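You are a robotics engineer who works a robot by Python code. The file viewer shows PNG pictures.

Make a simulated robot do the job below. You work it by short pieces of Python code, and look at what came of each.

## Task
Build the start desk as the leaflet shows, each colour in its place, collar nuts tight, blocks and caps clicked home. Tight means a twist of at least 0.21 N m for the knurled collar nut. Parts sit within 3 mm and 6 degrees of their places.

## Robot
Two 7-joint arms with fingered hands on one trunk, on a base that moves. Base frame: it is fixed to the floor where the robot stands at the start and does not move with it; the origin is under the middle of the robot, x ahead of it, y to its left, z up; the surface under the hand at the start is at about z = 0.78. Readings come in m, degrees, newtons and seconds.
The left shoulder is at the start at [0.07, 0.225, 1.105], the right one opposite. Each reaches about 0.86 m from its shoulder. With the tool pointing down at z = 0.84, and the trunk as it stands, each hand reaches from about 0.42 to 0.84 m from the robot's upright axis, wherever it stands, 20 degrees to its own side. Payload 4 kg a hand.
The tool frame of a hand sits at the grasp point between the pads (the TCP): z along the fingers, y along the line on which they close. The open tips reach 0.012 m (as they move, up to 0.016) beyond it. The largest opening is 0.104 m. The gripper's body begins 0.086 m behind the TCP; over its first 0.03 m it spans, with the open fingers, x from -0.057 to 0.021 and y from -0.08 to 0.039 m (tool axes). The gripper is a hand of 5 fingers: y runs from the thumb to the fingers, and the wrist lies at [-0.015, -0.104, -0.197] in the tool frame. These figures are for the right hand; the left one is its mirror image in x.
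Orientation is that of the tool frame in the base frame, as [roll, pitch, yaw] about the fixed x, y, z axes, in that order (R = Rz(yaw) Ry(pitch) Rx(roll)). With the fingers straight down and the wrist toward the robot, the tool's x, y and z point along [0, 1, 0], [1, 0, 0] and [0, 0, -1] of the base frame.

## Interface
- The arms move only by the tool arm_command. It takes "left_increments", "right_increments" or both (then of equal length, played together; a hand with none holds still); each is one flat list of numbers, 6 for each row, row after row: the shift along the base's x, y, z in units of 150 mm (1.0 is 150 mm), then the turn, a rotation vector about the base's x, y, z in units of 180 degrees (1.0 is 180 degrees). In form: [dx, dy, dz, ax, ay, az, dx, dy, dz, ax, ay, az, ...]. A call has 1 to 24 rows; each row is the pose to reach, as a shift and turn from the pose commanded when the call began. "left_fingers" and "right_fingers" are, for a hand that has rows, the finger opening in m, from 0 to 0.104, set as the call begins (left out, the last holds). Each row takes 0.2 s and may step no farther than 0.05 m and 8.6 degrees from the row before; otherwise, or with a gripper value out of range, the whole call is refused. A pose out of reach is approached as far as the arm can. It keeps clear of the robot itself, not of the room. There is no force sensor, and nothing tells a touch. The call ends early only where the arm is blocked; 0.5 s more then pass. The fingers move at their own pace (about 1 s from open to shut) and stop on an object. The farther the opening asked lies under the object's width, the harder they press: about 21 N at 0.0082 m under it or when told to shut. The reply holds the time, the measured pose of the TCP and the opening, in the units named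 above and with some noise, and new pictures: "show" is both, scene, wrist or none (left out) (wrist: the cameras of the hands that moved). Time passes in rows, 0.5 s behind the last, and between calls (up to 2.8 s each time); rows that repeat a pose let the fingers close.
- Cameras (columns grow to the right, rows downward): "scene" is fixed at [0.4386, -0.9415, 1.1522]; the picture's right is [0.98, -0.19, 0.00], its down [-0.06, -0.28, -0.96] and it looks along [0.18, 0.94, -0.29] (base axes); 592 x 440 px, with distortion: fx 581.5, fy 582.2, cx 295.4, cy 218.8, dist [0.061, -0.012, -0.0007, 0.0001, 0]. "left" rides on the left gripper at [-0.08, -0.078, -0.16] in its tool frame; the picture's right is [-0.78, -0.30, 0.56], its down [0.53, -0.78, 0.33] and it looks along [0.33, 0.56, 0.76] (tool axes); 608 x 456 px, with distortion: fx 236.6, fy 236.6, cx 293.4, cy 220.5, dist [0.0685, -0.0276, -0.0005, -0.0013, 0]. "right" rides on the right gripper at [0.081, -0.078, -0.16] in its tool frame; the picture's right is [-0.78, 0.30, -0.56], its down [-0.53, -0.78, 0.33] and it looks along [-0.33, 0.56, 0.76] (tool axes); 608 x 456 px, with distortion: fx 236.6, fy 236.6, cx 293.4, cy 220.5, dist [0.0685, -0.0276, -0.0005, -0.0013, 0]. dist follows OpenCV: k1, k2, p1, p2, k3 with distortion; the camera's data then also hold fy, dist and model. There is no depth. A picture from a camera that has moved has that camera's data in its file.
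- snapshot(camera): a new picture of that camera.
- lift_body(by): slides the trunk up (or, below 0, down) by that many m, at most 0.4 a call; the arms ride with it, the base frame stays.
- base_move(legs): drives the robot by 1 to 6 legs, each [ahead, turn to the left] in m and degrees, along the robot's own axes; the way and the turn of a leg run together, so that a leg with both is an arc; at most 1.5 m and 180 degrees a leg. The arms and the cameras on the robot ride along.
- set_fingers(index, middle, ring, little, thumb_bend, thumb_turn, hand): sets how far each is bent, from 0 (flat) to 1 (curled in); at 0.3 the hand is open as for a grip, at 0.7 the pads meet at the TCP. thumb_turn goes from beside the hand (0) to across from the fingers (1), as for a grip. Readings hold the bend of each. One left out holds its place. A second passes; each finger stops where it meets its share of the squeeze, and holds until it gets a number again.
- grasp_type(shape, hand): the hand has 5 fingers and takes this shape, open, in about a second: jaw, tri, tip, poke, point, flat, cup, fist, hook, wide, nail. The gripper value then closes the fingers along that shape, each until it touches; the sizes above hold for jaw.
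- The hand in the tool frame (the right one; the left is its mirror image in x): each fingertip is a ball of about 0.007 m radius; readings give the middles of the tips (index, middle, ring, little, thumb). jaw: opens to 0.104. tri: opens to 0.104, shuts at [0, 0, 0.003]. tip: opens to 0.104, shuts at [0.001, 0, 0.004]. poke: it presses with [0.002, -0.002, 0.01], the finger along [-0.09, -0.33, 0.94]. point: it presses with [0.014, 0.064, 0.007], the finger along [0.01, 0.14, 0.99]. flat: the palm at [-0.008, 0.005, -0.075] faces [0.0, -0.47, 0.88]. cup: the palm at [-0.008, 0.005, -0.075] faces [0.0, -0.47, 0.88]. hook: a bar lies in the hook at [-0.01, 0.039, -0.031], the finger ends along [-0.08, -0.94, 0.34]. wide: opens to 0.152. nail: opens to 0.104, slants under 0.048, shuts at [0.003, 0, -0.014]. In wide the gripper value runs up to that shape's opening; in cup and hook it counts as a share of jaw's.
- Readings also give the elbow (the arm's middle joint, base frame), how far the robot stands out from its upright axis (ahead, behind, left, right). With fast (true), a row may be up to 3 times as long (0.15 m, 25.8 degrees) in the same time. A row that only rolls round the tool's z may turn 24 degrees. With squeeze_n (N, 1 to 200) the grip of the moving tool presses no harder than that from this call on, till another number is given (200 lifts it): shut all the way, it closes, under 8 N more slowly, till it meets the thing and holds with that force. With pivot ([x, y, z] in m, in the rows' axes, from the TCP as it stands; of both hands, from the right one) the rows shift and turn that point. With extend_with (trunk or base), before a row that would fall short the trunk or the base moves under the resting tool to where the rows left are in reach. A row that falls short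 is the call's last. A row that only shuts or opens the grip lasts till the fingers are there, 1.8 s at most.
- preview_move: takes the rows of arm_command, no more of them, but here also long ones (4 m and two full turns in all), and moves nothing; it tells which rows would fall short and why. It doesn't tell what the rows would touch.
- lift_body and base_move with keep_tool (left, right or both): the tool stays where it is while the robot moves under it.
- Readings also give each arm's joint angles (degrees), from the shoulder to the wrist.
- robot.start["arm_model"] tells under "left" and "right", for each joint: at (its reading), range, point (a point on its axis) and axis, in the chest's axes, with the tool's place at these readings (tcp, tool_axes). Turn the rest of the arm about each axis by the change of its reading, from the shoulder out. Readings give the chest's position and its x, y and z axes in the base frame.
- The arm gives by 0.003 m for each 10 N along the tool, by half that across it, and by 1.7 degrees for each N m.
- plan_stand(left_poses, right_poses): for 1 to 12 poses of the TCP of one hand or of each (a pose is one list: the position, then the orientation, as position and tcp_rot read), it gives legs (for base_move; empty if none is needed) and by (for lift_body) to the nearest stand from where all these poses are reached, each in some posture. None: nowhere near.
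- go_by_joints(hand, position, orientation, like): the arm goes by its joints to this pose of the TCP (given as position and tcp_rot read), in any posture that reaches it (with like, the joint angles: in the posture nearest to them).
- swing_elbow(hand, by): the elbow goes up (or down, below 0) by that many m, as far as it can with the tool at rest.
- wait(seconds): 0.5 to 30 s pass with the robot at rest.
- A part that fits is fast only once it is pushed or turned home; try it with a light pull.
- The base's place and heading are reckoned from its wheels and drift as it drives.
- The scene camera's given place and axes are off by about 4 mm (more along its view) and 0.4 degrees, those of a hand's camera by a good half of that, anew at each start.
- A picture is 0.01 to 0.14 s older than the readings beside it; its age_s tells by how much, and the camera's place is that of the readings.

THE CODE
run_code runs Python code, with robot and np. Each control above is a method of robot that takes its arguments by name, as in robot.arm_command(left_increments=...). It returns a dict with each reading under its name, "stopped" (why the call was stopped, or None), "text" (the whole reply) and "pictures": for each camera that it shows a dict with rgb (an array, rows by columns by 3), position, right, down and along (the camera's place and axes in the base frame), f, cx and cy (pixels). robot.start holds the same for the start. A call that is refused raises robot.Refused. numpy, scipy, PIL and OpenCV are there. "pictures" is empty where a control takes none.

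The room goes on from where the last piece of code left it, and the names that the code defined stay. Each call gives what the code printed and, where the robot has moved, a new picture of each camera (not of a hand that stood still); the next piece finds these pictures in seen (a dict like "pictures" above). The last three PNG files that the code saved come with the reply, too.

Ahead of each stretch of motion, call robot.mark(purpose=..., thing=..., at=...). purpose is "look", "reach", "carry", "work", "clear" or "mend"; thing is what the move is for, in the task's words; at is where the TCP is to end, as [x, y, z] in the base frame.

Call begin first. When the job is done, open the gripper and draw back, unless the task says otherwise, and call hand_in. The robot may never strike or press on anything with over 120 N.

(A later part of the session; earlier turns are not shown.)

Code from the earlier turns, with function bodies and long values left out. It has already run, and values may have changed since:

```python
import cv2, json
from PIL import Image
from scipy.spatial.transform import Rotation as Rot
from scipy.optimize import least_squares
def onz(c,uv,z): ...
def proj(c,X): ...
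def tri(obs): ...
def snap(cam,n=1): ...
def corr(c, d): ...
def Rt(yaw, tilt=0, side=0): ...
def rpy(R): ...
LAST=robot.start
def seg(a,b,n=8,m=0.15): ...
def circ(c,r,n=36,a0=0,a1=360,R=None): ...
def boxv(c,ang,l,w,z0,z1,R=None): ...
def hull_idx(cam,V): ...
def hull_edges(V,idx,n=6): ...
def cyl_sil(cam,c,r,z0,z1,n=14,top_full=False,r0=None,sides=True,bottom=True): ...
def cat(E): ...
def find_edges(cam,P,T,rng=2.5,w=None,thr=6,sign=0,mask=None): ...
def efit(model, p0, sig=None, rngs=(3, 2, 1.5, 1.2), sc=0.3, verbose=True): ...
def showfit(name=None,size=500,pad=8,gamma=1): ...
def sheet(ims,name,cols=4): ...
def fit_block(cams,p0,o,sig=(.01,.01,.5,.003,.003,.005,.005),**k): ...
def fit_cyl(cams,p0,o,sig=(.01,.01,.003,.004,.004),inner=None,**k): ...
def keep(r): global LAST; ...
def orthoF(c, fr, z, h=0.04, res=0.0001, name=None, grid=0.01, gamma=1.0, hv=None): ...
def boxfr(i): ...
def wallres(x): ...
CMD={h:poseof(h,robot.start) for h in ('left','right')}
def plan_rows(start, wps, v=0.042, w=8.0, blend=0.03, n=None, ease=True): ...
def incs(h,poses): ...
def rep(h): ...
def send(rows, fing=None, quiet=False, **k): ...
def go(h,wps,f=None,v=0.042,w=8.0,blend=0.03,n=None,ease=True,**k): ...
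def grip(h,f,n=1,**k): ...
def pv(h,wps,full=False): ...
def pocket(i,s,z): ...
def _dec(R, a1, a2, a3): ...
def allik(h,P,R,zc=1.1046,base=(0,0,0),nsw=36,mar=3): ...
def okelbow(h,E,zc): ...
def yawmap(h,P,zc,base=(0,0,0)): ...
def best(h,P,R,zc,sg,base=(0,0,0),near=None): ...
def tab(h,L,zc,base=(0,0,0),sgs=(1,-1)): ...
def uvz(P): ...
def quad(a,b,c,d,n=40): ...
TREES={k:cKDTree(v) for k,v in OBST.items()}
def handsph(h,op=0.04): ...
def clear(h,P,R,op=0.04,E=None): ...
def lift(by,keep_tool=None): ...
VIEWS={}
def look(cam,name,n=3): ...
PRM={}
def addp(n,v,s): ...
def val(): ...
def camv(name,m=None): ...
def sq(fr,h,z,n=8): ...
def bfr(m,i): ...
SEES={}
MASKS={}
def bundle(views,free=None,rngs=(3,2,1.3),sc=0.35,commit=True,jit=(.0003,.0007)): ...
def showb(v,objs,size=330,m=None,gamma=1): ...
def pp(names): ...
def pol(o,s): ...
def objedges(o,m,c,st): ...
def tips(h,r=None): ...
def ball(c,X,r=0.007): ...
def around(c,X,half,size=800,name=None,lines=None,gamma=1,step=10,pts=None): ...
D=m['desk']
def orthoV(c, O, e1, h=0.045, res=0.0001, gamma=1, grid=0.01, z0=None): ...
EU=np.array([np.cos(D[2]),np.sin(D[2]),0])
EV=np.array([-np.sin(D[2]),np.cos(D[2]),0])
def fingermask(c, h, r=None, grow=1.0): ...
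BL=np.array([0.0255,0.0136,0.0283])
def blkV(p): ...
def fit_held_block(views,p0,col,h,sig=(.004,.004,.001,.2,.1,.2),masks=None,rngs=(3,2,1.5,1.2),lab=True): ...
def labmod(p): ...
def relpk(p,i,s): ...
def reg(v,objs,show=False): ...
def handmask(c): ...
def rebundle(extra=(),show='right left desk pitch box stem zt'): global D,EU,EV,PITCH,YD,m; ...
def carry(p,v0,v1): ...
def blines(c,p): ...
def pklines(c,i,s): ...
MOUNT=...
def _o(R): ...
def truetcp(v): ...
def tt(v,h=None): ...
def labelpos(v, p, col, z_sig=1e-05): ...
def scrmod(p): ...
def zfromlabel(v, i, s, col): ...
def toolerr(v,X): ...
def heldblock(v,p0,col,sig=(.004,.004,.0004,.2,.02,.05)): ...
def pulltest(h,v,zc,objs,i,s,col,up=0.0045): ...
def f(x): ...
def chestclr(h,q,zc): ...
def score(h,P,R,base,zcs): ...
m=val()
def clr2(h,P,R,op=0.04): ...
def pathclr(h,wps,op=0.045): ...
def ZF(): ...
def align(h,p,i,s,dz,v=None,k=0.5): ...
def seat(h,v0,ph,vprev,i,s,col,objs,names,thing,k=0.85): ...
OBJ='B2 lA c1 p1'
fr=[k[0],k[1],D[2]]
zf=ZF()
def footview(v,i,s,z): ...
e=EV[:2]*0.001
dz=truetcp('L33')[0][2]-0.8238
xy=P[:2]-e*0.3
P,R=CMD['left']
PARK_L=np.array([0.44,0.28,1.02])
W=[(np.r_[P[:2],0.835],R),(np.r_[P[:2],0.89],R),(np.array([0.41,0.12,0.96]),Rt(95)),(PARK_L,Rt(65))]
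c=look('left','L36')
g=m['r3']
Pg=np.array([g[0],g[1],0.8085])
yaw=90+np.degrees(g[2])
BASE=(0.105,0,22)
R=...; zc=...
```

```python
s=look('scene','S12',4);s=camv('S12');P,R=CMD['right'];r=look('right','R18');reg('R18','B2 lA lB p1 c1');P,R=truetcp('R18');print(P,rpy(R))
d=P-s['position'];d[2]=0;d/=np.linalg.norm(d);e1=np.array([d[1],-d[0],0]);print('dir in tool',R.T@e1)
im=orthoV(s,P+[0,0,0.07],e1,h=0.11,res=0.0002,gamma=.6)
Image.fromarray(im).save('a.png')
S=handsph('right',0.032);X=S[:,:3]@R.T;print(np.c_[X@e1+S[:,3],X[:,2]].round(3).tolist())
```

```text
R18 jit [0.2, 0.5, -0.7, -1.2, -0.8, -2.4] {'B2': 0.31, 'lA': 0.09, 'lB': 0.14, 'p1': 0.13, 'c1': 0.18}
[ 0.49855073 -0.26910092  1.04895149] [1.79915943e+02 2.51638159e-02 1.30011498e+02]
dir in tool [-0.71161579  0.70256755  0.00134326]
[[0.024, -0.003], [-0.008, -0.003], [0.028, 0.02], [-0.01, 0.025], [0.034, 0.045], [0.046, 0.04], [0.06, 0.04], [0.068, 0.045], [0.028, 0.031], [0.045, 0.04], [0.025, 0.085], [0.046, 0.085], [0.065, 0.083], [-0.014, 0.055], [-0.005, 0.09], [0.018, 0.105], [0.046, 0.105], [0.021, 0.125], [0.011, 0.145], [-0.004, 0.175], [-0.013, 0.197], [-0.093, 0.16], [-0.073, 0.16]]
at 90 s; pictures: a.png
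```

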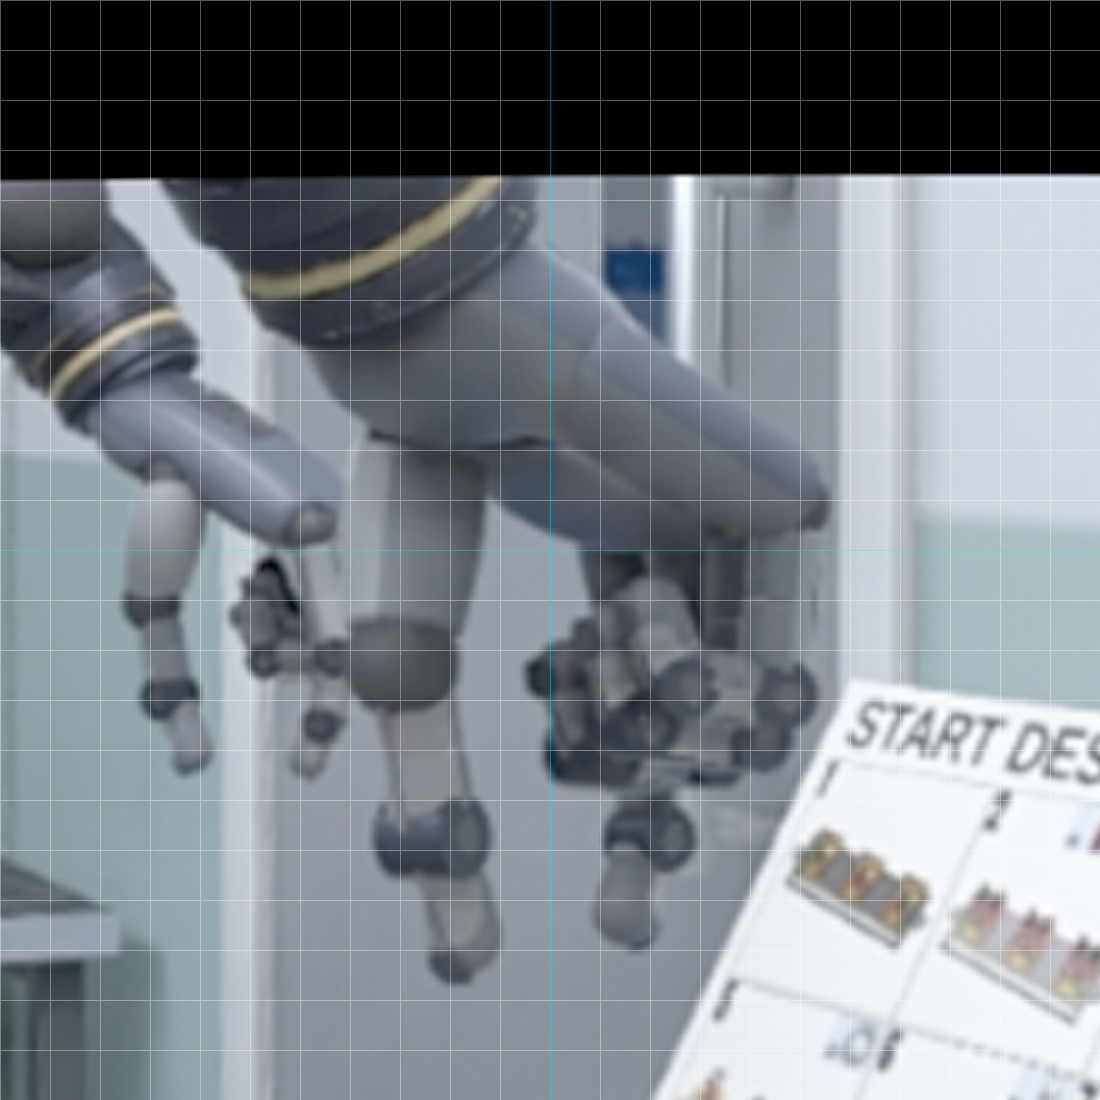

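```python
def handsph(h,op=0.04):
    m_=1 if h=='right' else -1;o=op/2+0.007
    S=[(0,o,0.003,.007),(0,-o,0.003,.008),(0.002,o+0.006,-0.012,.008),(0,-o-0.008,-0.018,.011),(0.008,0.03,-0.036,.009),(-0.01,0.027,-0.034,.009),(-0.028,0.026,-0.037,.009),(-0.043,0.021,-0.043,.008),(-0.010,0.008,-0.031,.009),(-0.038,0.002,-0.042,.009),
       (0.012,0.028,-0.082,.012),(-0.015,0.028,-0.082,.012),(-0.045,0.02,-0.081,.01),(0.005,-0.035,-0.048,.013),(0.005,-0.03,-0.08,.018),(0.002,-0.005,-0.1,.018),(-0.037,-0.005,-0.1,.018),(-0.015,-0.04,-0.12,.03),(-0.015,-0.063,-0.145,.035),(-0.015,-0.085,-0.175,.04),(-0.015,-0.104,-0.197,.045),(0.085,-0.083,-0.168,.02),(0.05,-0.08,-0.17,.015)]
    S=np.array(S);S[:,0]*=m_;return S
def clear(h,P,R,op=0.04,E=None):
    S=handsph(h,op);X=S[:,:3]@R.T+P;r=S[:,3]
    if E is not None:
        W=X[20];X=np.vstack([X,[W+(E-W)*t for t in np.linspace(.1,1,10)]]);r=np.r_[r,np.full(10,0.05)]
    X=toep0(X);o={}
    for k,T in TREES.items():
        d=T.query(X)[0]-r;o[k]=(round(float(d.min()),3),int(d.argmin()))
    d=0.85-uvz(X)[:,0]-r;o['wall']=(round(float(d.min()),3),int(d.argmin()))
    return o
def toep0(X):
    e=val().get('ep0',np.zeros(3));Rz=Rot.from_euler('z',e[2]).as_matrix();return (X-[e[0],e[1],0])@Rz
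Rg=Rt(yaw-3,0,-13)
robot.mark(purpose='reach',thing='red block',at=Pg.tolist())
go('right',[(np.array([0.62,-0.25,1.04]),Rg)],f=0.042)
r=keep(robot.base_move(legs=[[0.105,0],[0,22]],keep_tool='right'));print(r['text'])
```

```text
right t=91.5 P [0.6178, -0.2486, 1.038] rpy [-179.9, 12.8, 154.7] err mm [-2.2, 1.4, -2.0] deg [-0.0, 0.2, 0.0] open 0.0411 q [69, 53, -70, 87, 90, -55, -41] chest 1.297
t: 98.0
left_position: [0.4055, 0.4268, 1.0232]
left_tcp_rot: [-180.0, 0.0, 87.8]
left_opening: 0.0323
left_shape: tip
left_bend: [0.58, 0.93, 0.95, 0.96, 0.58, 1.0]
left_fingertips: [[-0.0004, 0.022, 0.0036], [0.0083, -0.004, -0.047], [0.0259, -0.0069, -0.0556], [0.0356, -0.0082, -0.0629], [0.0002, -0.0225, 0.0031]]
left_joint angles: [76.6, 82.2, -91.5, 129.0, 60.3, -46.6, 32.1]
left_elbow: [0.0169, 0.5585, 1.2767]
right_position: [0.6217, -0.2416, 1.0385]
right_tcp_rot: [-179.8, 13.3, 155.6]
right_opening: 0.0411
right_shape: tip
right_bend: [0.54, 0.93, 0.95, 0.96, 0.56, 1.0]
right_fingertips: [[-0.0005, 0.0276, 0.0035], [-0.0091, -0.0042, -0.0472], [-0.0252, -0.0073, -0.0555], [-0.0366, -0.0083, -0.0618], [-0.0003, -0.0289, 0.003]]
right_joint angles: [56.7, 107.7, -76.3, 125.0, 96.2, -31.2, -34.3]
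right_elbow: [0.3222, -0.5025, 1.3441]
trunk travel left (down, up): [-0.789, 0.151]
robot x, y, heading: [0.1068, -0.0018, 22.7]
stands out: [0.49, 0.27, 0.617, 0.609]
chest position: [0.108, -0.0003, 1.2932]
chest axes: [[0.9228, 0.3853, 0.0], [-0.3853, 0.9228, 0.0001], [0.0001, -0.0001, 1.0]]
at 98 s; pictures: scene, right, left
```

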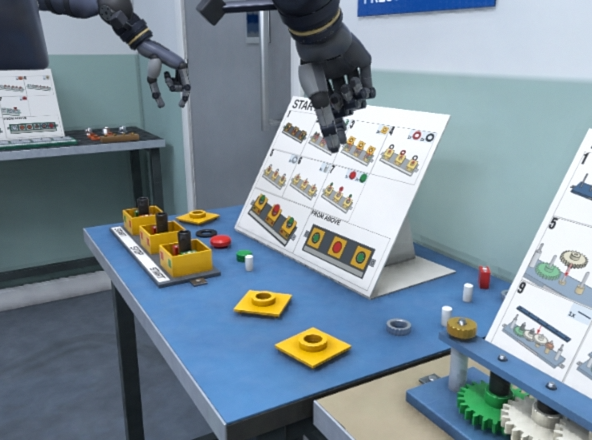

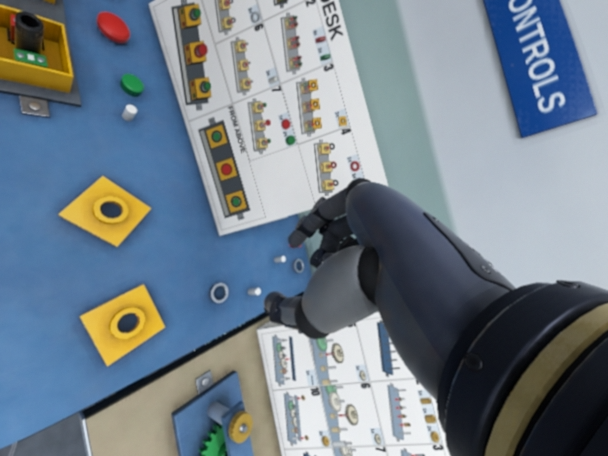

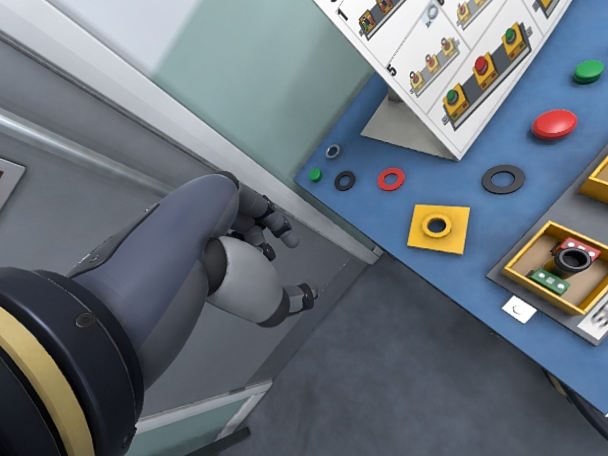

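```python
CEN=np.array([0.5,0,0])
addp('odo',np.zeros(3),[.02,.02,.03])
def odo(m_=None):
    o=(m_ or val())['odo'];Rz=Rot.from_euler('z',o[2]).as_matrix();return Rz,CEN+[o[0],o[1],0]-Rz@CEN
def camv(name,m=None):
    m=m or val();c=VIEWS[name];d=m[c['cam']]+(m['j'+name] if 'j'+name in m else 0);c=corr(c,d)
    if c.get('ep'):
        Rz,t=odo(m);c['position']=Rz@c['position']+t
        for k in ('right','down','along'): c[k]=Rz@c[k]
    return c
def look(cam,name,n=3):
    c=snap(cam,n);c['cam']=cam;c['ep']=int(cam!='scene');c['read']={k:v for k,v in LAST.items() if k not in('pictures','text')};VIEWS[name]=c;PRM.pop('j'+name,None);return c
def poseof(h,r=None):
    r=r or LAST;P,R=np.array(r[h+'_position']),Rot.from_euler('xyz',r[h+'_tcp_rot'],degrees=True).as_matrix()
    if r['t']>95: Rz,t=odo();P=Rz@P+t;R=Rz@R
    return P,R
def incs(h,poses):
    p0,R0_=CMD[h];rows=[];Rz,t=odo()
    for P,R in poses: rows+=[float(x) for x in Rz.T@(np.array(P)-p0)/0.15]+[float(x) for x in Rz.T@Rot.from_matrix(R@R0_.T).as_rotvec()/np.pi]
    return rows
def toolcam(c):
    h=c['cam'];t,Rm=MOUNT[h];return corr(dict(c,position=t,right=Rm[0],down=Rm[1],along=Rm[2]),val()[h])
def fingermask(c,h,r=None,grow=1.0):
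    r=r or c.get('read',LAST);T=np.array(r[h+'_fingertips']);H,W=c['rgb'].shape[:2];M=np.ones((H,W),np.uint8)
    if c['cam']=='scene': P,R=poseof(h,r);cc=c
    else: P,R=np.zeros(3),np.eye(3);cc=toolcam(c)
    for tip,d,rad in ((T[0],np.array([0,.42,-.9]),.0062),(T[4],np.array([0,-.42,-.9]),.008)):
        for s in np.arange(0,0.035,0.003):
            X=R@(tip+d*s)+P
            if proj(cc,X)[0]>-1000: cv2.fillConvexPoly(M,np.round(ball(cc,X,rad*grow+0.001*(s>0.01))).astype(np.int32),0)
    return M.astype(bool)
def toep0(X): return X
c=look('right','R19');l=look('left','L37')
SEES['R19']='lA lB B2 c1 c2 p1 p2 p3 n1 n2'.split();SEES['L37']='B0 lC w1 w2 w3 c1 c2 c3 n3'.split()
for v in ('R19','L37'): MASKS[v]=handmask(VIEWS[v])
def ptsfit():
    m_=val();O=[('R19',[*m_['p1'],0.805],(130,110)),('R19',[*m_['n1'],0.79],(219.5,293)),('R19',[*m_['lA'][:2],0.795],(111,209)),('R19',[*m_['lB'][:2],0.795],(128.5,323)),('L37',[*m_['w1'],0.783],(502.5,179)),('L37',[*m_['w2'],0.783],(391,179)),('L37',[*m_['c3'],0.792],(315,175))]
    def f(o): 
        d=dict(m_,odo=o);return np.concatenate([proj(camv(v,d),np.array(X))-uv for v,X,uv in O])
    s=least_squares(f,np.zeros(3),x_scale=.01);print(s.x,s.fun.round(1));PRM['odo'][0]=s.x
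ptsfit()
rebundle(['R19','L37'],show='odo left right desk zt');print({k:v for k,v in bundle.mad.items() if k[0] in('R19','L37')})
for h,v in (('right','R19'),('left','L37')):
    P,R=truetcp(v);print(h,P.round(4),rpy(R).round(1),poseof(h)[0].round(4));CMD[h]=((P+poseof(h)[0])/2,R)
cr=camv('R19');print('sign',uvz(onz(cr,(520,137),1.1986)),uvz(onz(cr,(597,113),1.1986)),tri([(camv('S0'),(358,16.5)),(camv('L1'),(238.5,56))])[0])
X,e_=tri([(camv('S0'),(495.5,6)),(cr,(520,137))]);print('sign right corner',uvz(X),e_)
```

```text
[-0.00067541 -0.00455105 -0.01180093] [ 1.5 -1.6  0.5 -0.1 -0.1  0.5 -0.6 -0.7  1.3 -0.1  0.1 -0.2 -0.3 -0.9]
odo [-0.0015, -0.0048, -0.011] sd [0.6, 0.6, 1.3]
left [-0.0009, 0.0013, 0.0028, -0.003, 0.0031, 0.0] sd [0.7, 0.6, 1.0, 1.1, 1.1, 1.0]
right [-0.0001, -0.001, 0.0015, -0.001, 0.0026, -0.0001] sd [0.8, 0.6, 1.0, 0.9, 0.8, 0.9]
desk [0.3837, 0.1219, 0.3269] sd [0.4, 0.4, 0.9]
zt [0.7806] sd [1.2]
jR19 [0.0003, 0.0, 0.0001, 0.0, 0.001, 0.0007] sd [0.5, 0.5, 0.5, 1.3, 1.4, 1.2]
jL37 [-0.0001, 0.0001, -0.0004, 0.0009, 0.0017, -0.0] sd [0.5, 0.5, 0.5, 1.3, 1.2, 1.3]
{('R19', 'lA'): 0.04, ('R19', 'lB'): 0.12, ('R19', 'B2'): 0.18, ('R19', 'c1'): 0.1, ('R19', 'c2'): 0.19, ('R19', 'p1'): 0.18, ('R19', 'p2'): 0.25, ('R19', 'p3'): 0.21, ('R19', 'n1'): 0.16, ('R19', 'n2'): 0.3, ('L37', 'B0'): 0.14, ('L37', 'lC'): 0.06, ('L37', 'w1'): 0.13, ('L37', 'w2'): 0.05, ('L37', 'w3'): 0.06, ('L37', 'c1'): 0.24, ('L37', 'c2'): 0.16, ('L37', 'c3'): 0.13, ('L37', 'n3'): 0.09}
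right [ 0.618  -0.2474  1.0396] [-180.    13.2  155. ] [ 0.6176 -0.2478  1.0385]
left [0.4079 0.4236 1.022 ] [1.80e+02 1.00e-01 8.73e+01] [0.4087 0.423  1.0232]
sign [ 0.83970579 -0.34197577  1.1986    ] [ 0.49035926 -0.38996045  1.1986    ] [0.79802259 0.28221922 1.19831896]
sign right corner [ 0.85125781 -0.34039399  1.19909122] [[0.0, -0.1], [-0.1, 0.0]]
at 98 s; pictures: none, as the robot has not moved
```

```python
g=m['r3'];Pg=np.array([g[0],g[1],0.8085]);yaw=90+np.degrees(g[2]);Rg=Rt(yaw-3,0,-13);print(g,yaw)
print(clear('right',CMD['right'][0]-[0,0,0.11],CMD['right'][1]))
lift(-0.11)
W=[(np.array([0.76,-0.235,0.90]),Rg),(np.array([0.865,-0.172,0.865]),Rg),(Pg+[-0.002,0,0.036],Rg)]
pathclr('right',W+[(Pg,Rg)],0.042);r=pv('right',W+[(Pg,Rg)])
```

```text
[ 0.88605034 -0.15033342  1.17853562] 157.52511698765377
{'leaf': (0.137, 0), 'belt': (0.221, 7), 'wall': (0.296, 7)}
left t=100.0 P [0.40933522515283427, 0.42236720103433073, 0.9138999999999999] rpy [-180.0, 0.0, 87.8] err mm [1.0, -0.9, 1.3] deg [0.1, 0.0, -0.1] open 0.0323 q [80, 82, -94, 129, 61, -47, 32] chest 1.183
right t=100.0 P [0.6200617176146013, -0.24839394525752242, 0.9290999999999999] rpy [-179.8, 13.3, 155.6] err mm [2.3, -0.8, 0.1] deg [-0.2, -0.0, -0.1] open 0.0411 q [56, 108, -75, 125, 97, -31, -34] chest 1.183
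min clearance {'leaf': (0.024, 10), 'belt': (0.064, 20), 'wall': (0.011, 7)}
right 5 every row is in reach
at 100 s; pictures: scene, right, left
```

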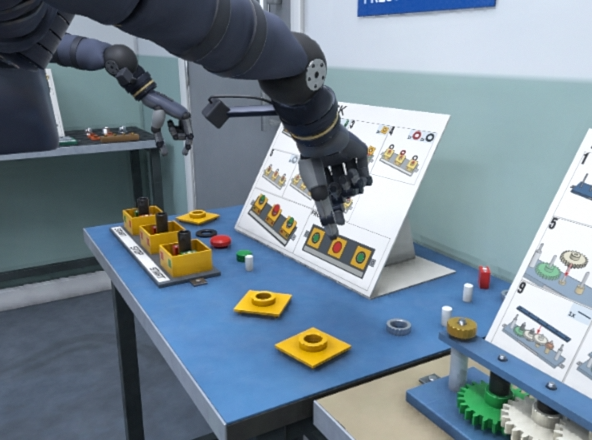

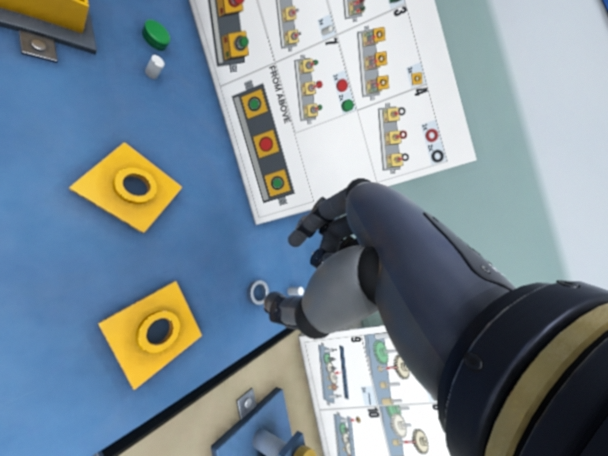

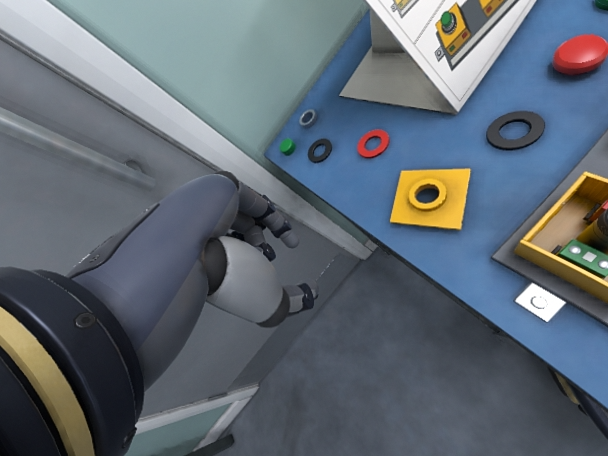

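```python
look('left','L38');SEES['L38']='B0 lC w1 w2 w3 c2 c3 n3'.split();MASKS['L38']=handmask(VIEWS['L38'])
look('right','R20');SEES['R20']='lA lB c1 p1'.split();MASKS['R20']=handmask(VIEWS['R20'])
W=[(np.array([0.76,-0.24,0.90]),Rg),(np.array([0.862,-0.178,0.865]),Rg),(Pg+[-0.004,-0.002,0.038],Rg)]
go('right',W,v=0.03)
c=look('right','R21');SEES['R21']='r3 p3 p2 n1'.split();MASKS['R21']=handmask(c)
rebundle(['L38','R20','R21'],show='odo right r3 p3 n2');tt('R21');print({k:v for k,v in bundle.mad.items() if k[0]=='R21'})
sheet(showb('R21',['r3','p3','p2','n1'],size=450),'a.png')
```

```text
right t=102.8 P [0.8826184112699782, -0.15387943517173414, 0.8449999999999999] rpy [-179.8, 12.9, 155.2] err mm [0.6, -1.5, -1.5] deg [-0.1, 0.2, -0.0] open 0.0411 q [64, 54, -71, 60, 98, -45, -53] chest 1.183
odo [-0.0019, -0.0045, -0.0105] sd [0.4, 0.4, 0.9]
right [-0.0002, -0.001, 0.0015, -0.001, 0.0028, -0.0] sd [0.7, 0.5, 0.9, 0.9, 0.8, 0.8]
r3 [0.8863, -0.1504, 1.18] sd [0.7, 0.6, 20.4]
p3 [0.8356, -0.1971] sd [0.6, 0.5]
n2 [0.9029, -0.2054] sd [1.0, 0.6]
jL38 [-0.0002, 0.0003, -0.0004, 0.0002, -0.0004, 0.0002] sd [0.4, 0.5, 0.4, 1.2, 1.1, 1.2]
jR20 [0.0002, 0.0, 0.0, 0.0007, 0.0004, 0.0002] sd [0.4, 0.5, 0.4, 1.2, 1.5, 1.2]
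jR21 [-0.0003, -0.0002, 0.0, 0.0003, -0.0005, 0.0005] sd [0.5, 0.5, 0.5, 1.8, 1.8, 1.9]
R21 true TCP [0.8812, -0.1536, 0.8446] minus cmd uvz mm [-1.2, -0.9, -1.9] rot [-0.14, 0.13, 0.02]
{('R21', 'r3'): 0.13, ('R21', 'p3'): 0.21, ('R21', 'p2'): None, ('R21', 'n1'): None}
Traceback (most recent call last):
  File "code70", line 8, in <module>
    sheet(showb('R21',['r3','p3','p2','n1'],size=450),'a.png')
          ~~~~~^^^^^^^^^^^^^^^^^^^^^^^^^^^^^^^^^^^^^^
  File "code16", line 92, in showb
    efit.last=[(c,proj(c,E[0]),(lambda f:f[0][f[2]])(find_edges(c,*E,rng=1.5,**op))) for E,op in objedges(o,m,c,{})];ims.append(showfit(size=size,pad=5,gamma=gamma))
                                                                                                                                ~~~~~~~^^^^^^^^^^^^^^^^^^^^^^^^^^^^^
  File "code7", line 86, in showfit
    im=np.hstack(ims)
ValueError: need at least one array to concatenate
at 103 s; pictures: scene, right
```

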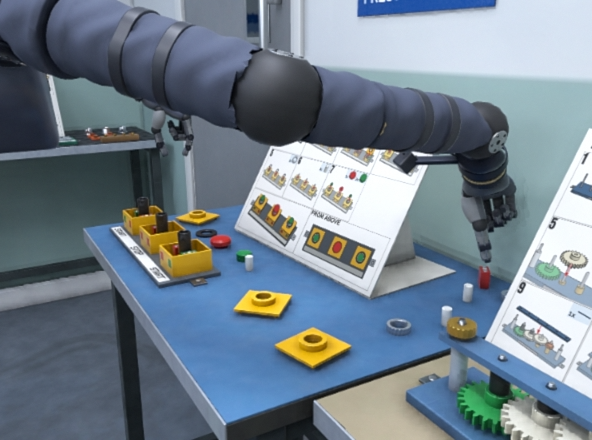

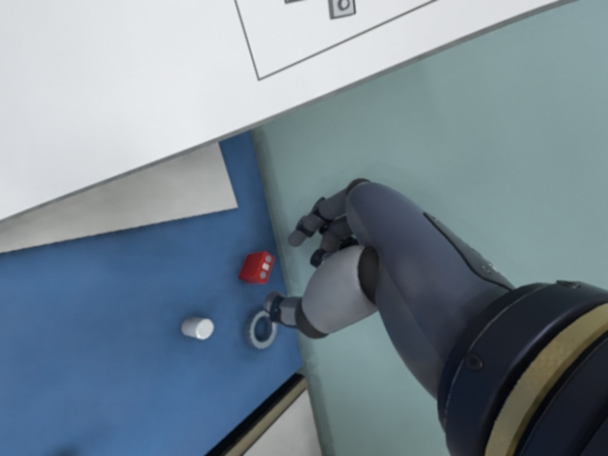

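```python
SEES['R21']='r3 p3'.split()
def terr(v): return truetcp(v)[0]-CMD[VIEWS[v]['cam']][0]
g=m['r3'];Pg=np.array([g[0],g[1],0.8085]);e3=terr('R21')
go('right',[(Pg-e3*0.8+[0,0,0.018],Rg),(Pg-e3*0.8,Rg)],v=0.015,blend=0.004)
c=look('right','R22');reg('R22','r3 p3');tt('R22');e,R=toolerr('R22',Pg)
T=tips('right');c=camv('R22')
sheet([around(c,T[[0,4]].mean(0),45,gamma=.8),around(camv('S0')|{'rgb':snap('scene')['rgb']},Pg+[0,0,0.03],50,gamma=.8)],'a.png',2)
```

```text
right t=104.0 P [0.8855778042299653, -0.1493540809903678, 0.8085] rpy [-179.9, 12.9, 155.2] err mm [-1.4, 0.0, -1.5] deg [-0.0, 0.1, 0.1] open 0.0411 q [61, 50, -70, 54, 99, -43, -57] chest 1.183
R22 jit [-0.0, 0.5, -0.0, -1.0, 0.2, 0.3] {'r3': 0.14, 'p3': 0.18}
R22 true TCP [0.8861, -0.1497, 0.8106] minus cmd uvz mm [-0.9, -0.1, 0.6] rot [-0.1, 0.09, 0.01]
target in tool mm [ 0.1 -0.5  2.1]
at 104 s; pictures: scene, right, a.png
```

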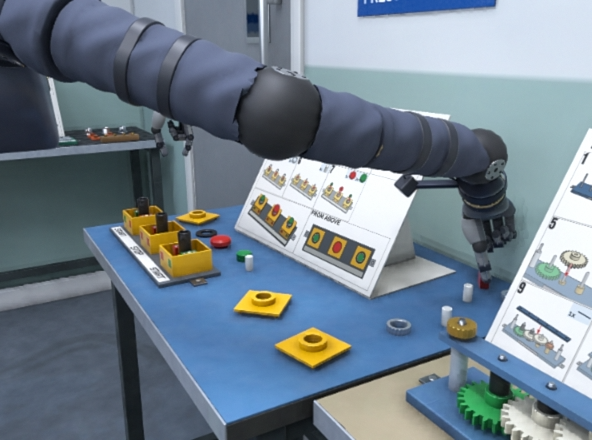

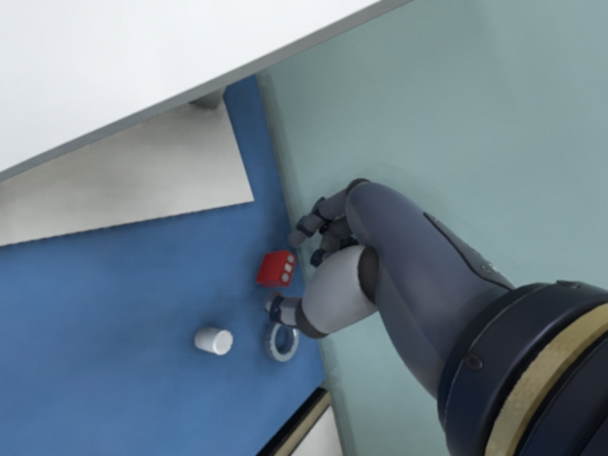

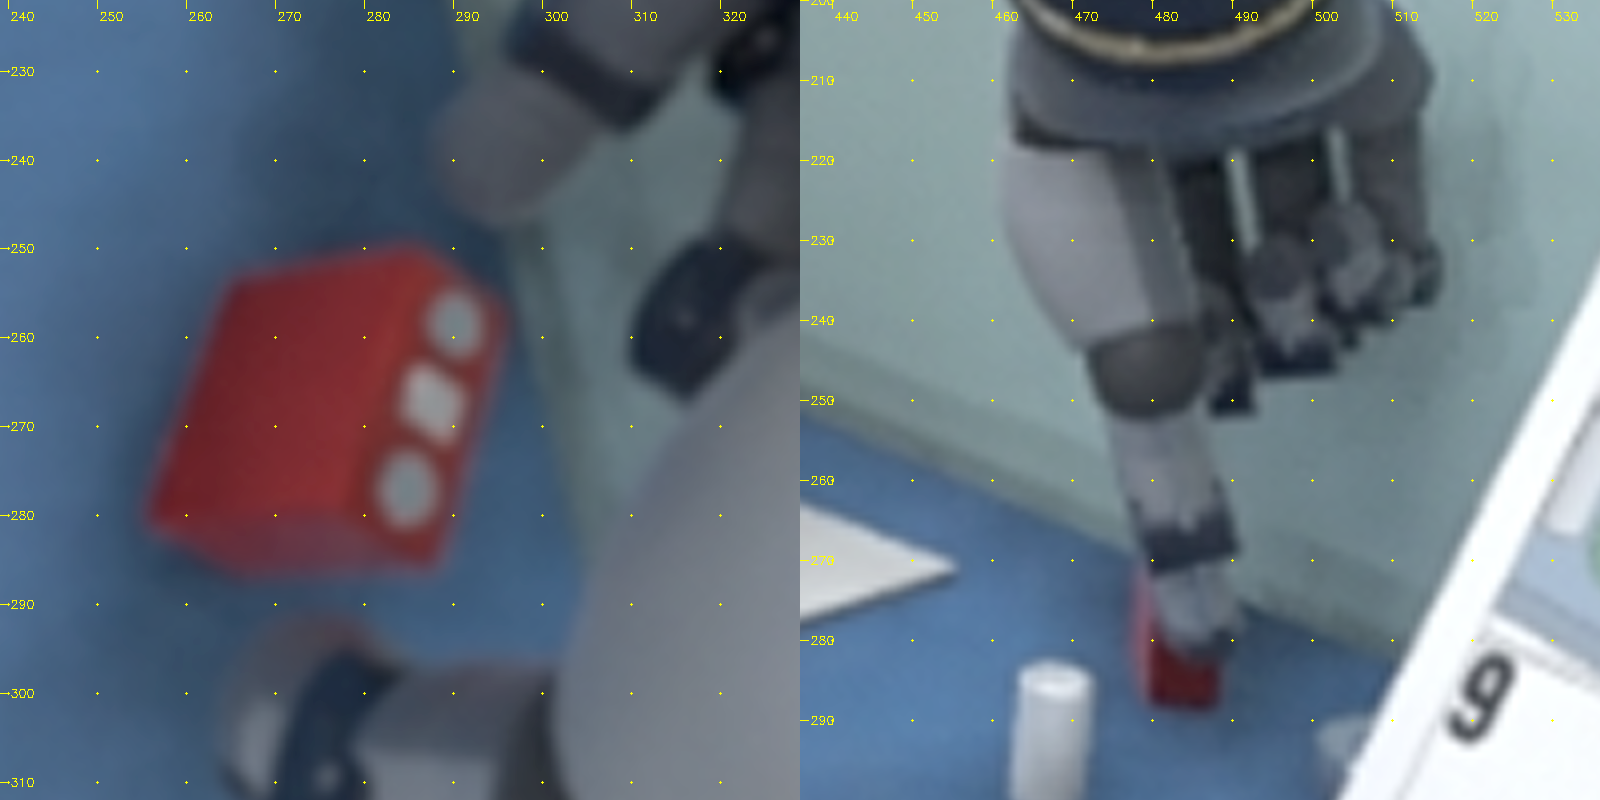

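```python
P,R=CMD['right'];d=R@[0.0007,0,0];P=P+np.r_[d[:2],-0.001]
send({'right':[(P,R)]*4},{'right':0.0},squeeze_n=18)
if LAST['right_opening']>0.0255: grip('right',0.0)
look('right','R23');reg('R23','p3');tt('R23');dzh=m['zt'][0]+BL[2]-truetcp('R23')[0][2];print(dzh,LAST['right_fingertips'])
Rp=Rot.from_euler('z',D[2]-g[2]).as_matrix()@Rg
W=[(P+[-0.006,-0.004,0.06],Rg),(np.array([0.76,-0.24,0.90]),Rg),(np.array([0.60,-0.18,0.92]),Rt(135,0,-13)),(pocket(1,-1,0.91)-EV*0.04+EU*0.03,Rp),(pocket(1,-1,0.886),Rp)]
pathclr('right',W,0.024);r=pv('right',W+[(pocket(1,-1,0.815),Rp)])
BASE=(0.1053,-0.0022,22.1)
for zc in (1.18,1.25,1.3,1.35):
    for z in (0.886,0.82):
        b=best('right',pocket(1,-1,z),Rp,zc,-1,BASE);print(zc,z,None if b is None else (b[0].round(0).tolist(),b[1].round(2).tolist(),round(chestclr('right',b[0],zc),3)))
```

```text
right t=105.2 P [0.8869955553726844, -0.14766885646606287, 0.8086] rpy [-179.9, 13.0, 155.2] err mm [0.7, 1.4, -0.4] deg [-0.1, 0.0, 0.1] open 0.0225 q [61, 50, -70, 54, 99, -43, -57] chest 1.183
R23 jit [0.4, 0.5, -0.0, -0.9, 0.7, -0.6] {'p3': 0.15}
R23 true TCP [0.8863, -0.1479, 0.8099] minus cmd uvz mm [0.4, 1.1, 0.9] rot [-0.2, 0.09, 0.09]
-0.0011329160264201832 [[0.0001, 0.0202, 0.0041], [-0.0091, -0.0042, -0.0472], [-0.0252, -0.0073, -0.0555], [-0.0366, -0.0083, -0.0618], [0.0, -0.0178, 0.0029]]
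min clearance {'leaf': (0.021, 10), 'belt': (0.067, 20), 'wall': (0.011, 7)}
right 10 right hand would fall short: row 6, 7, 8, 9, 10 (row 6: joint 4 at its end (1 is at the shoulder); short by 0.077 m and 7.0 degrees; another posture of the arm reaches the last pose; with extend_with the robot looks for a place from which the rows are in reach)
1.18 0.886 ([101.0, -7.0, -117.0, 131.0, 67.0, -99.0, 142.0], [0.53, -0.01, 1.23], np.float64(0.038))
1.18 0.82 ([78.0, -1.0, -118.0, 125.0, 48.0, -110.0, 134.0], [0.54, -0.04, 1.1], np.float64(0.038))
1.25 0.886 ([-14.0, -9.0, -54.0, 124.0, -55.0, -101.0, 31.0], [0.17, -0.15, 0.93], np.float64(-0.031))
1.25 0.82 ([-14.0, -3.0, -53.0, 116.0, -50.0, -94.0, 41.0], [0.18, -0.18, 0.93], np.float64(-0.017))
1.3 0.886 ([-13.0, -4.0, -54.0, 119.0, -50.0, -97.0, 40.0], [0.18, -0.17, 0.98], np.float64(-0.023))
1.3 0.82 ([-13.0, -0.0, -53.0, 109.0, -47.0, -88.0, 49.0], [0.19, -0.19, 0.98], np.float64(0.016))
1.35 0.886 ([-12.0, 0.0, -54.0, 111.0, -47.0, -92.0, 48.0], [0.2, -0.19, 1.02], np.float64(0.007))
1.35 0.82 ([-7.0, 5.0, -59.0, 100.0, -42.0, -87.0, 61.0], [0.23, -0.2, 1.02], np.float64(0.046))
at 105 s; pictures: scene, right
```

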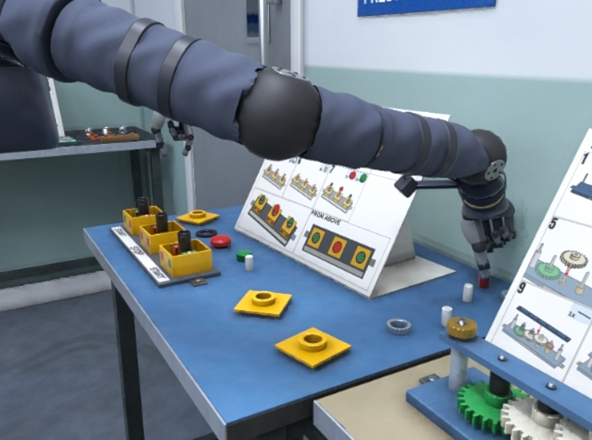

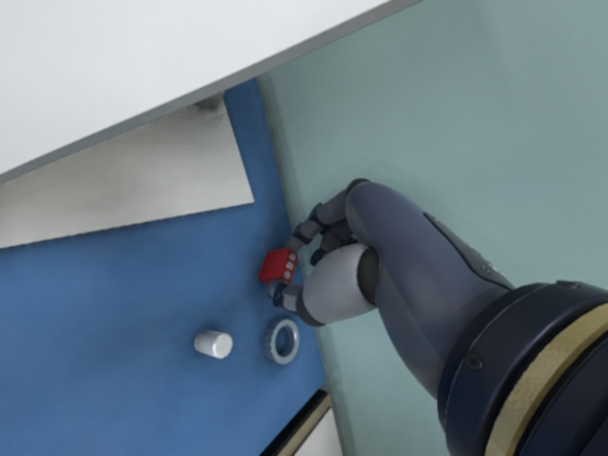

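```python
robot.mark(purpose='carry',thing='red block',at=pocket(1,-1,0.82).tolist())
W=[(P+[-0.006,-0.005,0.055],Rg),(np.array([0.77,-0.24,0.89]),Rg),(np.array([0.62,-0.21,0.90]),Rt(140,0,-13))]
pathclr('right',W,0.024)
go('right',W,v=0.036)
lift(0.225,keep_tool='right')
W=[(pocket(1,-1,0.90)-EV*0.06+EU*0.04,Rt(115,0,-13)),(pocket(1,-1,0.886),Rp)]
r=pv('right',W+[(pocket(1,-1,0.815),Rp)]);print(LAST['right_elbow'],LAST['trunk travel left (down, up)'])
```

```text
min clearance {'leaf': (0.025, 10), 'belt': (0.067, 20), 'wall': (0.011, 7)}
right t=107.9 P [0.6204348060729502, -0.20927678560480467, 0.8982] rpy [-179.8, 13.1, 140.6] err mm [0.4, 0.7, -1.8] deg [-0.2, 0.0, -0.0] open 0.0223 q [52, 100, -76, 131, 54, -35, 18] chest 1.183
left t=111.9 P [0.4084579176231962, 0.42338103562493445, 1.1372] rpy [-179.9, 0.0, 87.8] err mm [0.1, 0.1, -0.4] deg [0.1, 0.1, -0.1] open 0.0323 q [74, 82, -89, 129, 60, -47, 32] chest 1.412
right t=111.9 P [0.6191327801347684, -0.2094631413299698, 0.8984] rpy [-179.7, 13.0, 140.7] err mm [-0.9, 0.5, -1.6] deg [-0.2, 0.2, 0.0] open 0.0223 q [35, 75, -90, 103, -8, -21, 67] chest 1.412
right 6 every row is in reach
[0.4382, -0.4453, 1.3262] [-0.904, 0.036]
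at 112 s; pictures: scene, right, left
```

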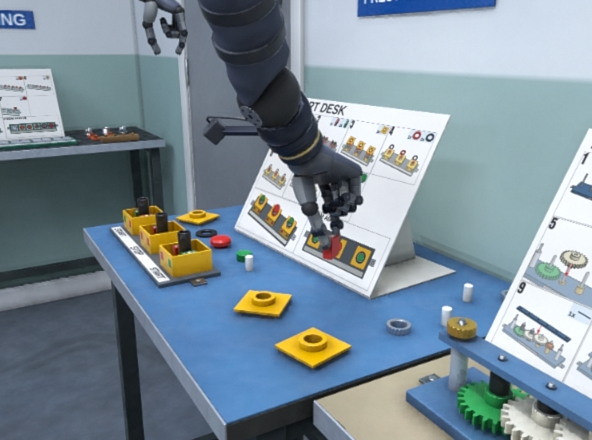

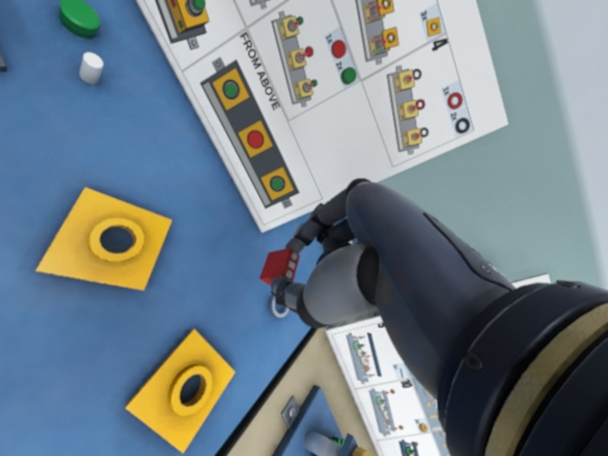

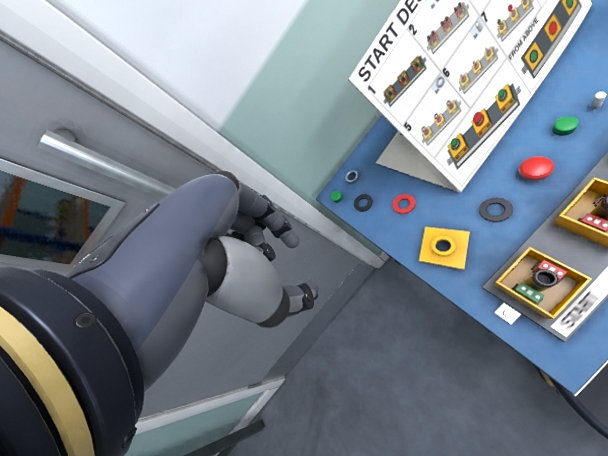

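```python
c=look('right','R24',5);SEES['R24']='lA lB c1 p1'.split();MASKS['R24']=handmask(c);look('scene','S13',5)
rebundle(['R24'],show='odo right');tt('R24');P,R=truetcp('R24')
a0=np.radians(rpy(R)[2]-90+3)
p=fit_held_block(['R24','S13'],[P[0],P[1],P[2]+dzh,a0,0,0],'r','right',sig=(.004,.004,.002,.2,.03,.05));print('dz',p[2]-P[2],dzh);a=showfit(size=500,gamma=.7)
p24=heldblock('R24',p,'r');print(np.degrees(p24[3:]),np.degrees(a0))
pathclr('right',W,0.024)
go('right',W,v=0.038)
c=look('right','R25',5);SEES['R25']='B0 B1 S0 w1 w2 lC c2'.split();MASKS['R25']=handmask(c)
rebundle(['R25'],show='odo right desk');tt('R25');p25=carry(p24,'R24','R25');relpk(p25,1,-1)
ph=heldblock('R25',p25,'r');relpk(ph,1,-1);c=camv('R25')
sheet([a,showfit(size=500,gamma=.7),around(c,pocket(1,-1,.83),70,size=500,gamma=.7,lines=pklines(c,1,-1))],'a.png',4)
```

```text
odo [-0.0019, -0.0045, -0.0104] sd [0.4, 0.4, 0.9]
right [-0.0002, -0.001, 0.0016, -0.0011, 0.0028, -0.0001] sd [0.7, 0.5, 0.9, 0.8, 0.8, 0.8]
jR24 [0.0003, 0.0001, -0.0003, -0.0002, 0.0004, -0.0003] sd [0.4, 0.4, 0.3, 1.2, 1.6, 1.0]
R24 true TCP [0.62, -0.2086, 0.8988] minus cmd uvz mm [0.4, 1.3, -1.2] rot [-0.15, 0.29, 0.05]
fit [0.6226, -0.2075, 0.8984, 0.8742, 0.0302, -0.041] sd [0.0002, 0.0001, 0.0001, 0.0122, 0.0063, 0.0069] n 66 mad 0.13
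dz -0.0004114420891424553 -0.0011329160264201832
fit [0.6233, -0.2076, 0.898, 0.9124, 0.0274, -0.0435] sd [0.0004, 0.0001, 0.0004, 0.0103, 0.0053, 0.0067] n 55 mad 0.11
[52.27821003  1.56740203 -2.49227068] 53.12251546150199
min clearance {'leaf': (0.11, 0), 'belt': (0.221, 7), 'wall': (0.287, 7)}
right t=114.7 P [0.391215073175647, 0.10451776074605454, 0.8822] rpy [179.9, 13.3, 106.3] err mm [0.8, 2.4, -3.8] deg [-0.3, -0.2, 0.1] open 0.0223 q [21, 13, -89, 101, -16, -102, 86] chest 1.409
odo [-0.0016, -0.0042, -0.0107] sd [0.4, 0.4, 0.8]
right [0.0, -0.0012, 0.001, -0.0012, 0.0029, -0.0007] sd [0.7, 0.5, 0.9, 0.8, 0.8, 0.8]
desk [0.3836, 0.1219, 0.3271] sd [0.4, 0.4, 0.8]
jR25 [-0.0004, -0.001, 0.0004, -0.001, 0.0004, -0.0018] sd [0.3, 0.4, 0.3, 1.0, 1.1, 1.0]
R25 true TCP [0.3912, 0.1049, 0.8844] minus cmd uvz mm [1.6, 2.4, -1.6] rot [-0.31, -0.1, 0.11]
bottom uvz [3.7, -1.0, 63.4] top [4.3, 0.5, 91.7] yaw -0.8 pitch 1.3 roll -3.0
fit [0.3951, 0.1035, 0.8835, 0.3025, 0.0284, -0.0423] sd [0.0003, 0.0002, 0.0004, 0.0104, 0.0055, 0.007] n 55 mad 0.14
bottom uvz [4.1, -1.3, 63.2] top [4.9, -0.2, 91.5] yaw -1.4 pitch 1.6 roll -2.4
at 115 s; pictures: scene, right, a.png
```

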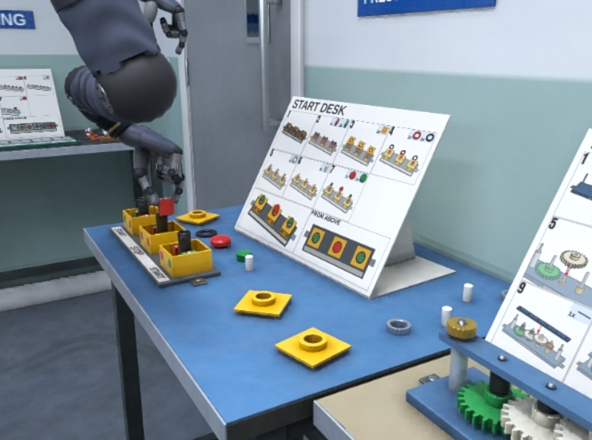

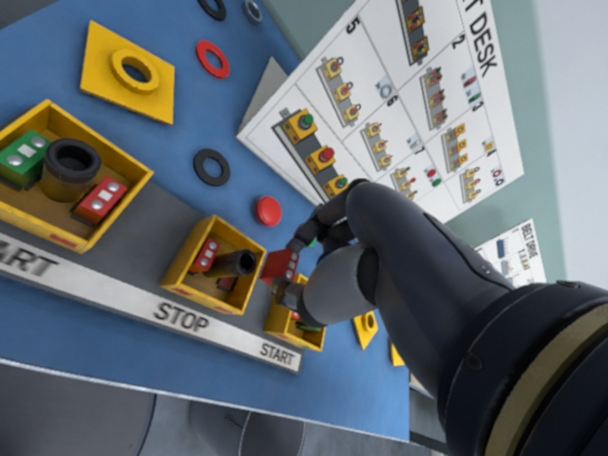

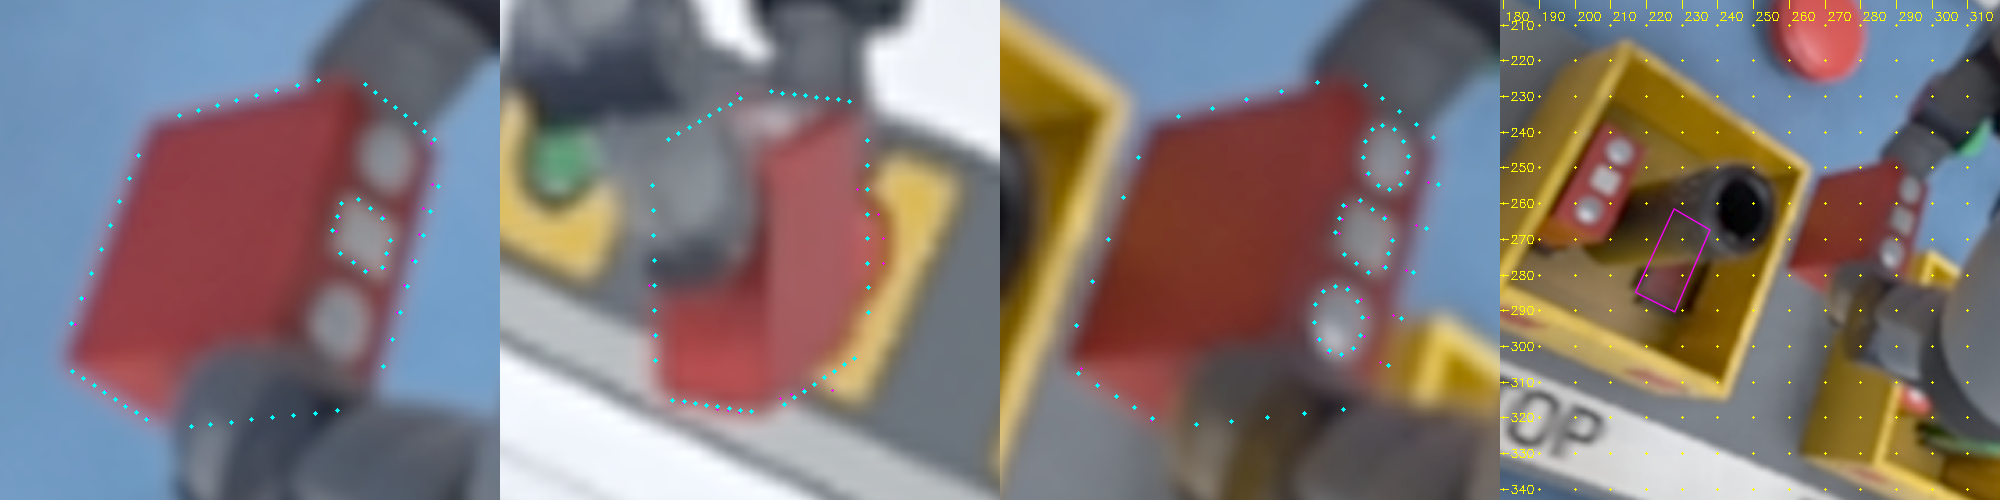

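```python
def alignR(h,p,i,s,dz,kr=0.8,kp=0.5):
    V,Rb=blkV(p);b=V[:4].mean(0);t=pocket(i,s,ZF()+dz);P,Rc=CMD[h]
    Rd=Rot.from_euler('ZYX',[D[2],p[4]*(1-kp),p[5]*(1-kr)]).as_matrix()@Rb.T
    b2=P+Rd@(b-P);return P+(t-b2),Rd@Rc
pa=(ph+p25)/2
P,R=alignR('right',pa,1,-1,0.006);print(P,rpy(R))
go('right',[([P[0],P[1],0.872],R),(P,R)],v=0.016,blend=0.005)
OBJ='B0 B1 w1 w2 lC c2'
c=look('right','R26',6);reg('R26',OBJ);tt('R26');p7=carry(pa,'R25','R26');relpk(p7,1,-1)
c=camv('R26');k=pocket(1,-1,0);fr=[k[0],k[1],D[2]];zb=p7[2]-BL[2]
sheet([orthoF(c,fr,zb,h=0.02,res=0.00005,grid=0.002,gamma=.5),orthoF(c,fr,zb+BL[2],h=0.02,res=0.00005,grid=0.002,gamma=.5)],'a.png',2)
```

```text
[0.38641878 0.10066718 0.82963485] [179.3441088   10.82221662 106.55043086]
right t=116.0 P [0.38711813518412425, 0.10269642023676184, 0.8264] rpy [179.3, 11.0, 107.1] err mm [0.7, 2.0, -3.2] deg [-0.2, -0.1, -0.1] open 0.0222 q [18, 13, -91, 92, -18, -92, 92] chest 1.409
R26 jit [0.5, 1.2, -1.1, -2.1, -0.0, -0.7] {'B0': 0.15, 'B1': 0.13, 'w1': 0.1, 'w2': 0.21, 'lC': 0.12, 'c2': 0.43}
R26 true TCP [0.3865, 0.1024, 0.8276] minus cmd uvz mm [0.6, 1.6, -2.0] rot [-0.18, 0.0, -0.07]
bottom uvz [-1.0, -0.8, 6.4] top [-0.6, -0.6, 34.7] yaw -0.2 pitch 0.8 roll -0.4
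at 116 s; pictures: scene, right, a.png
```

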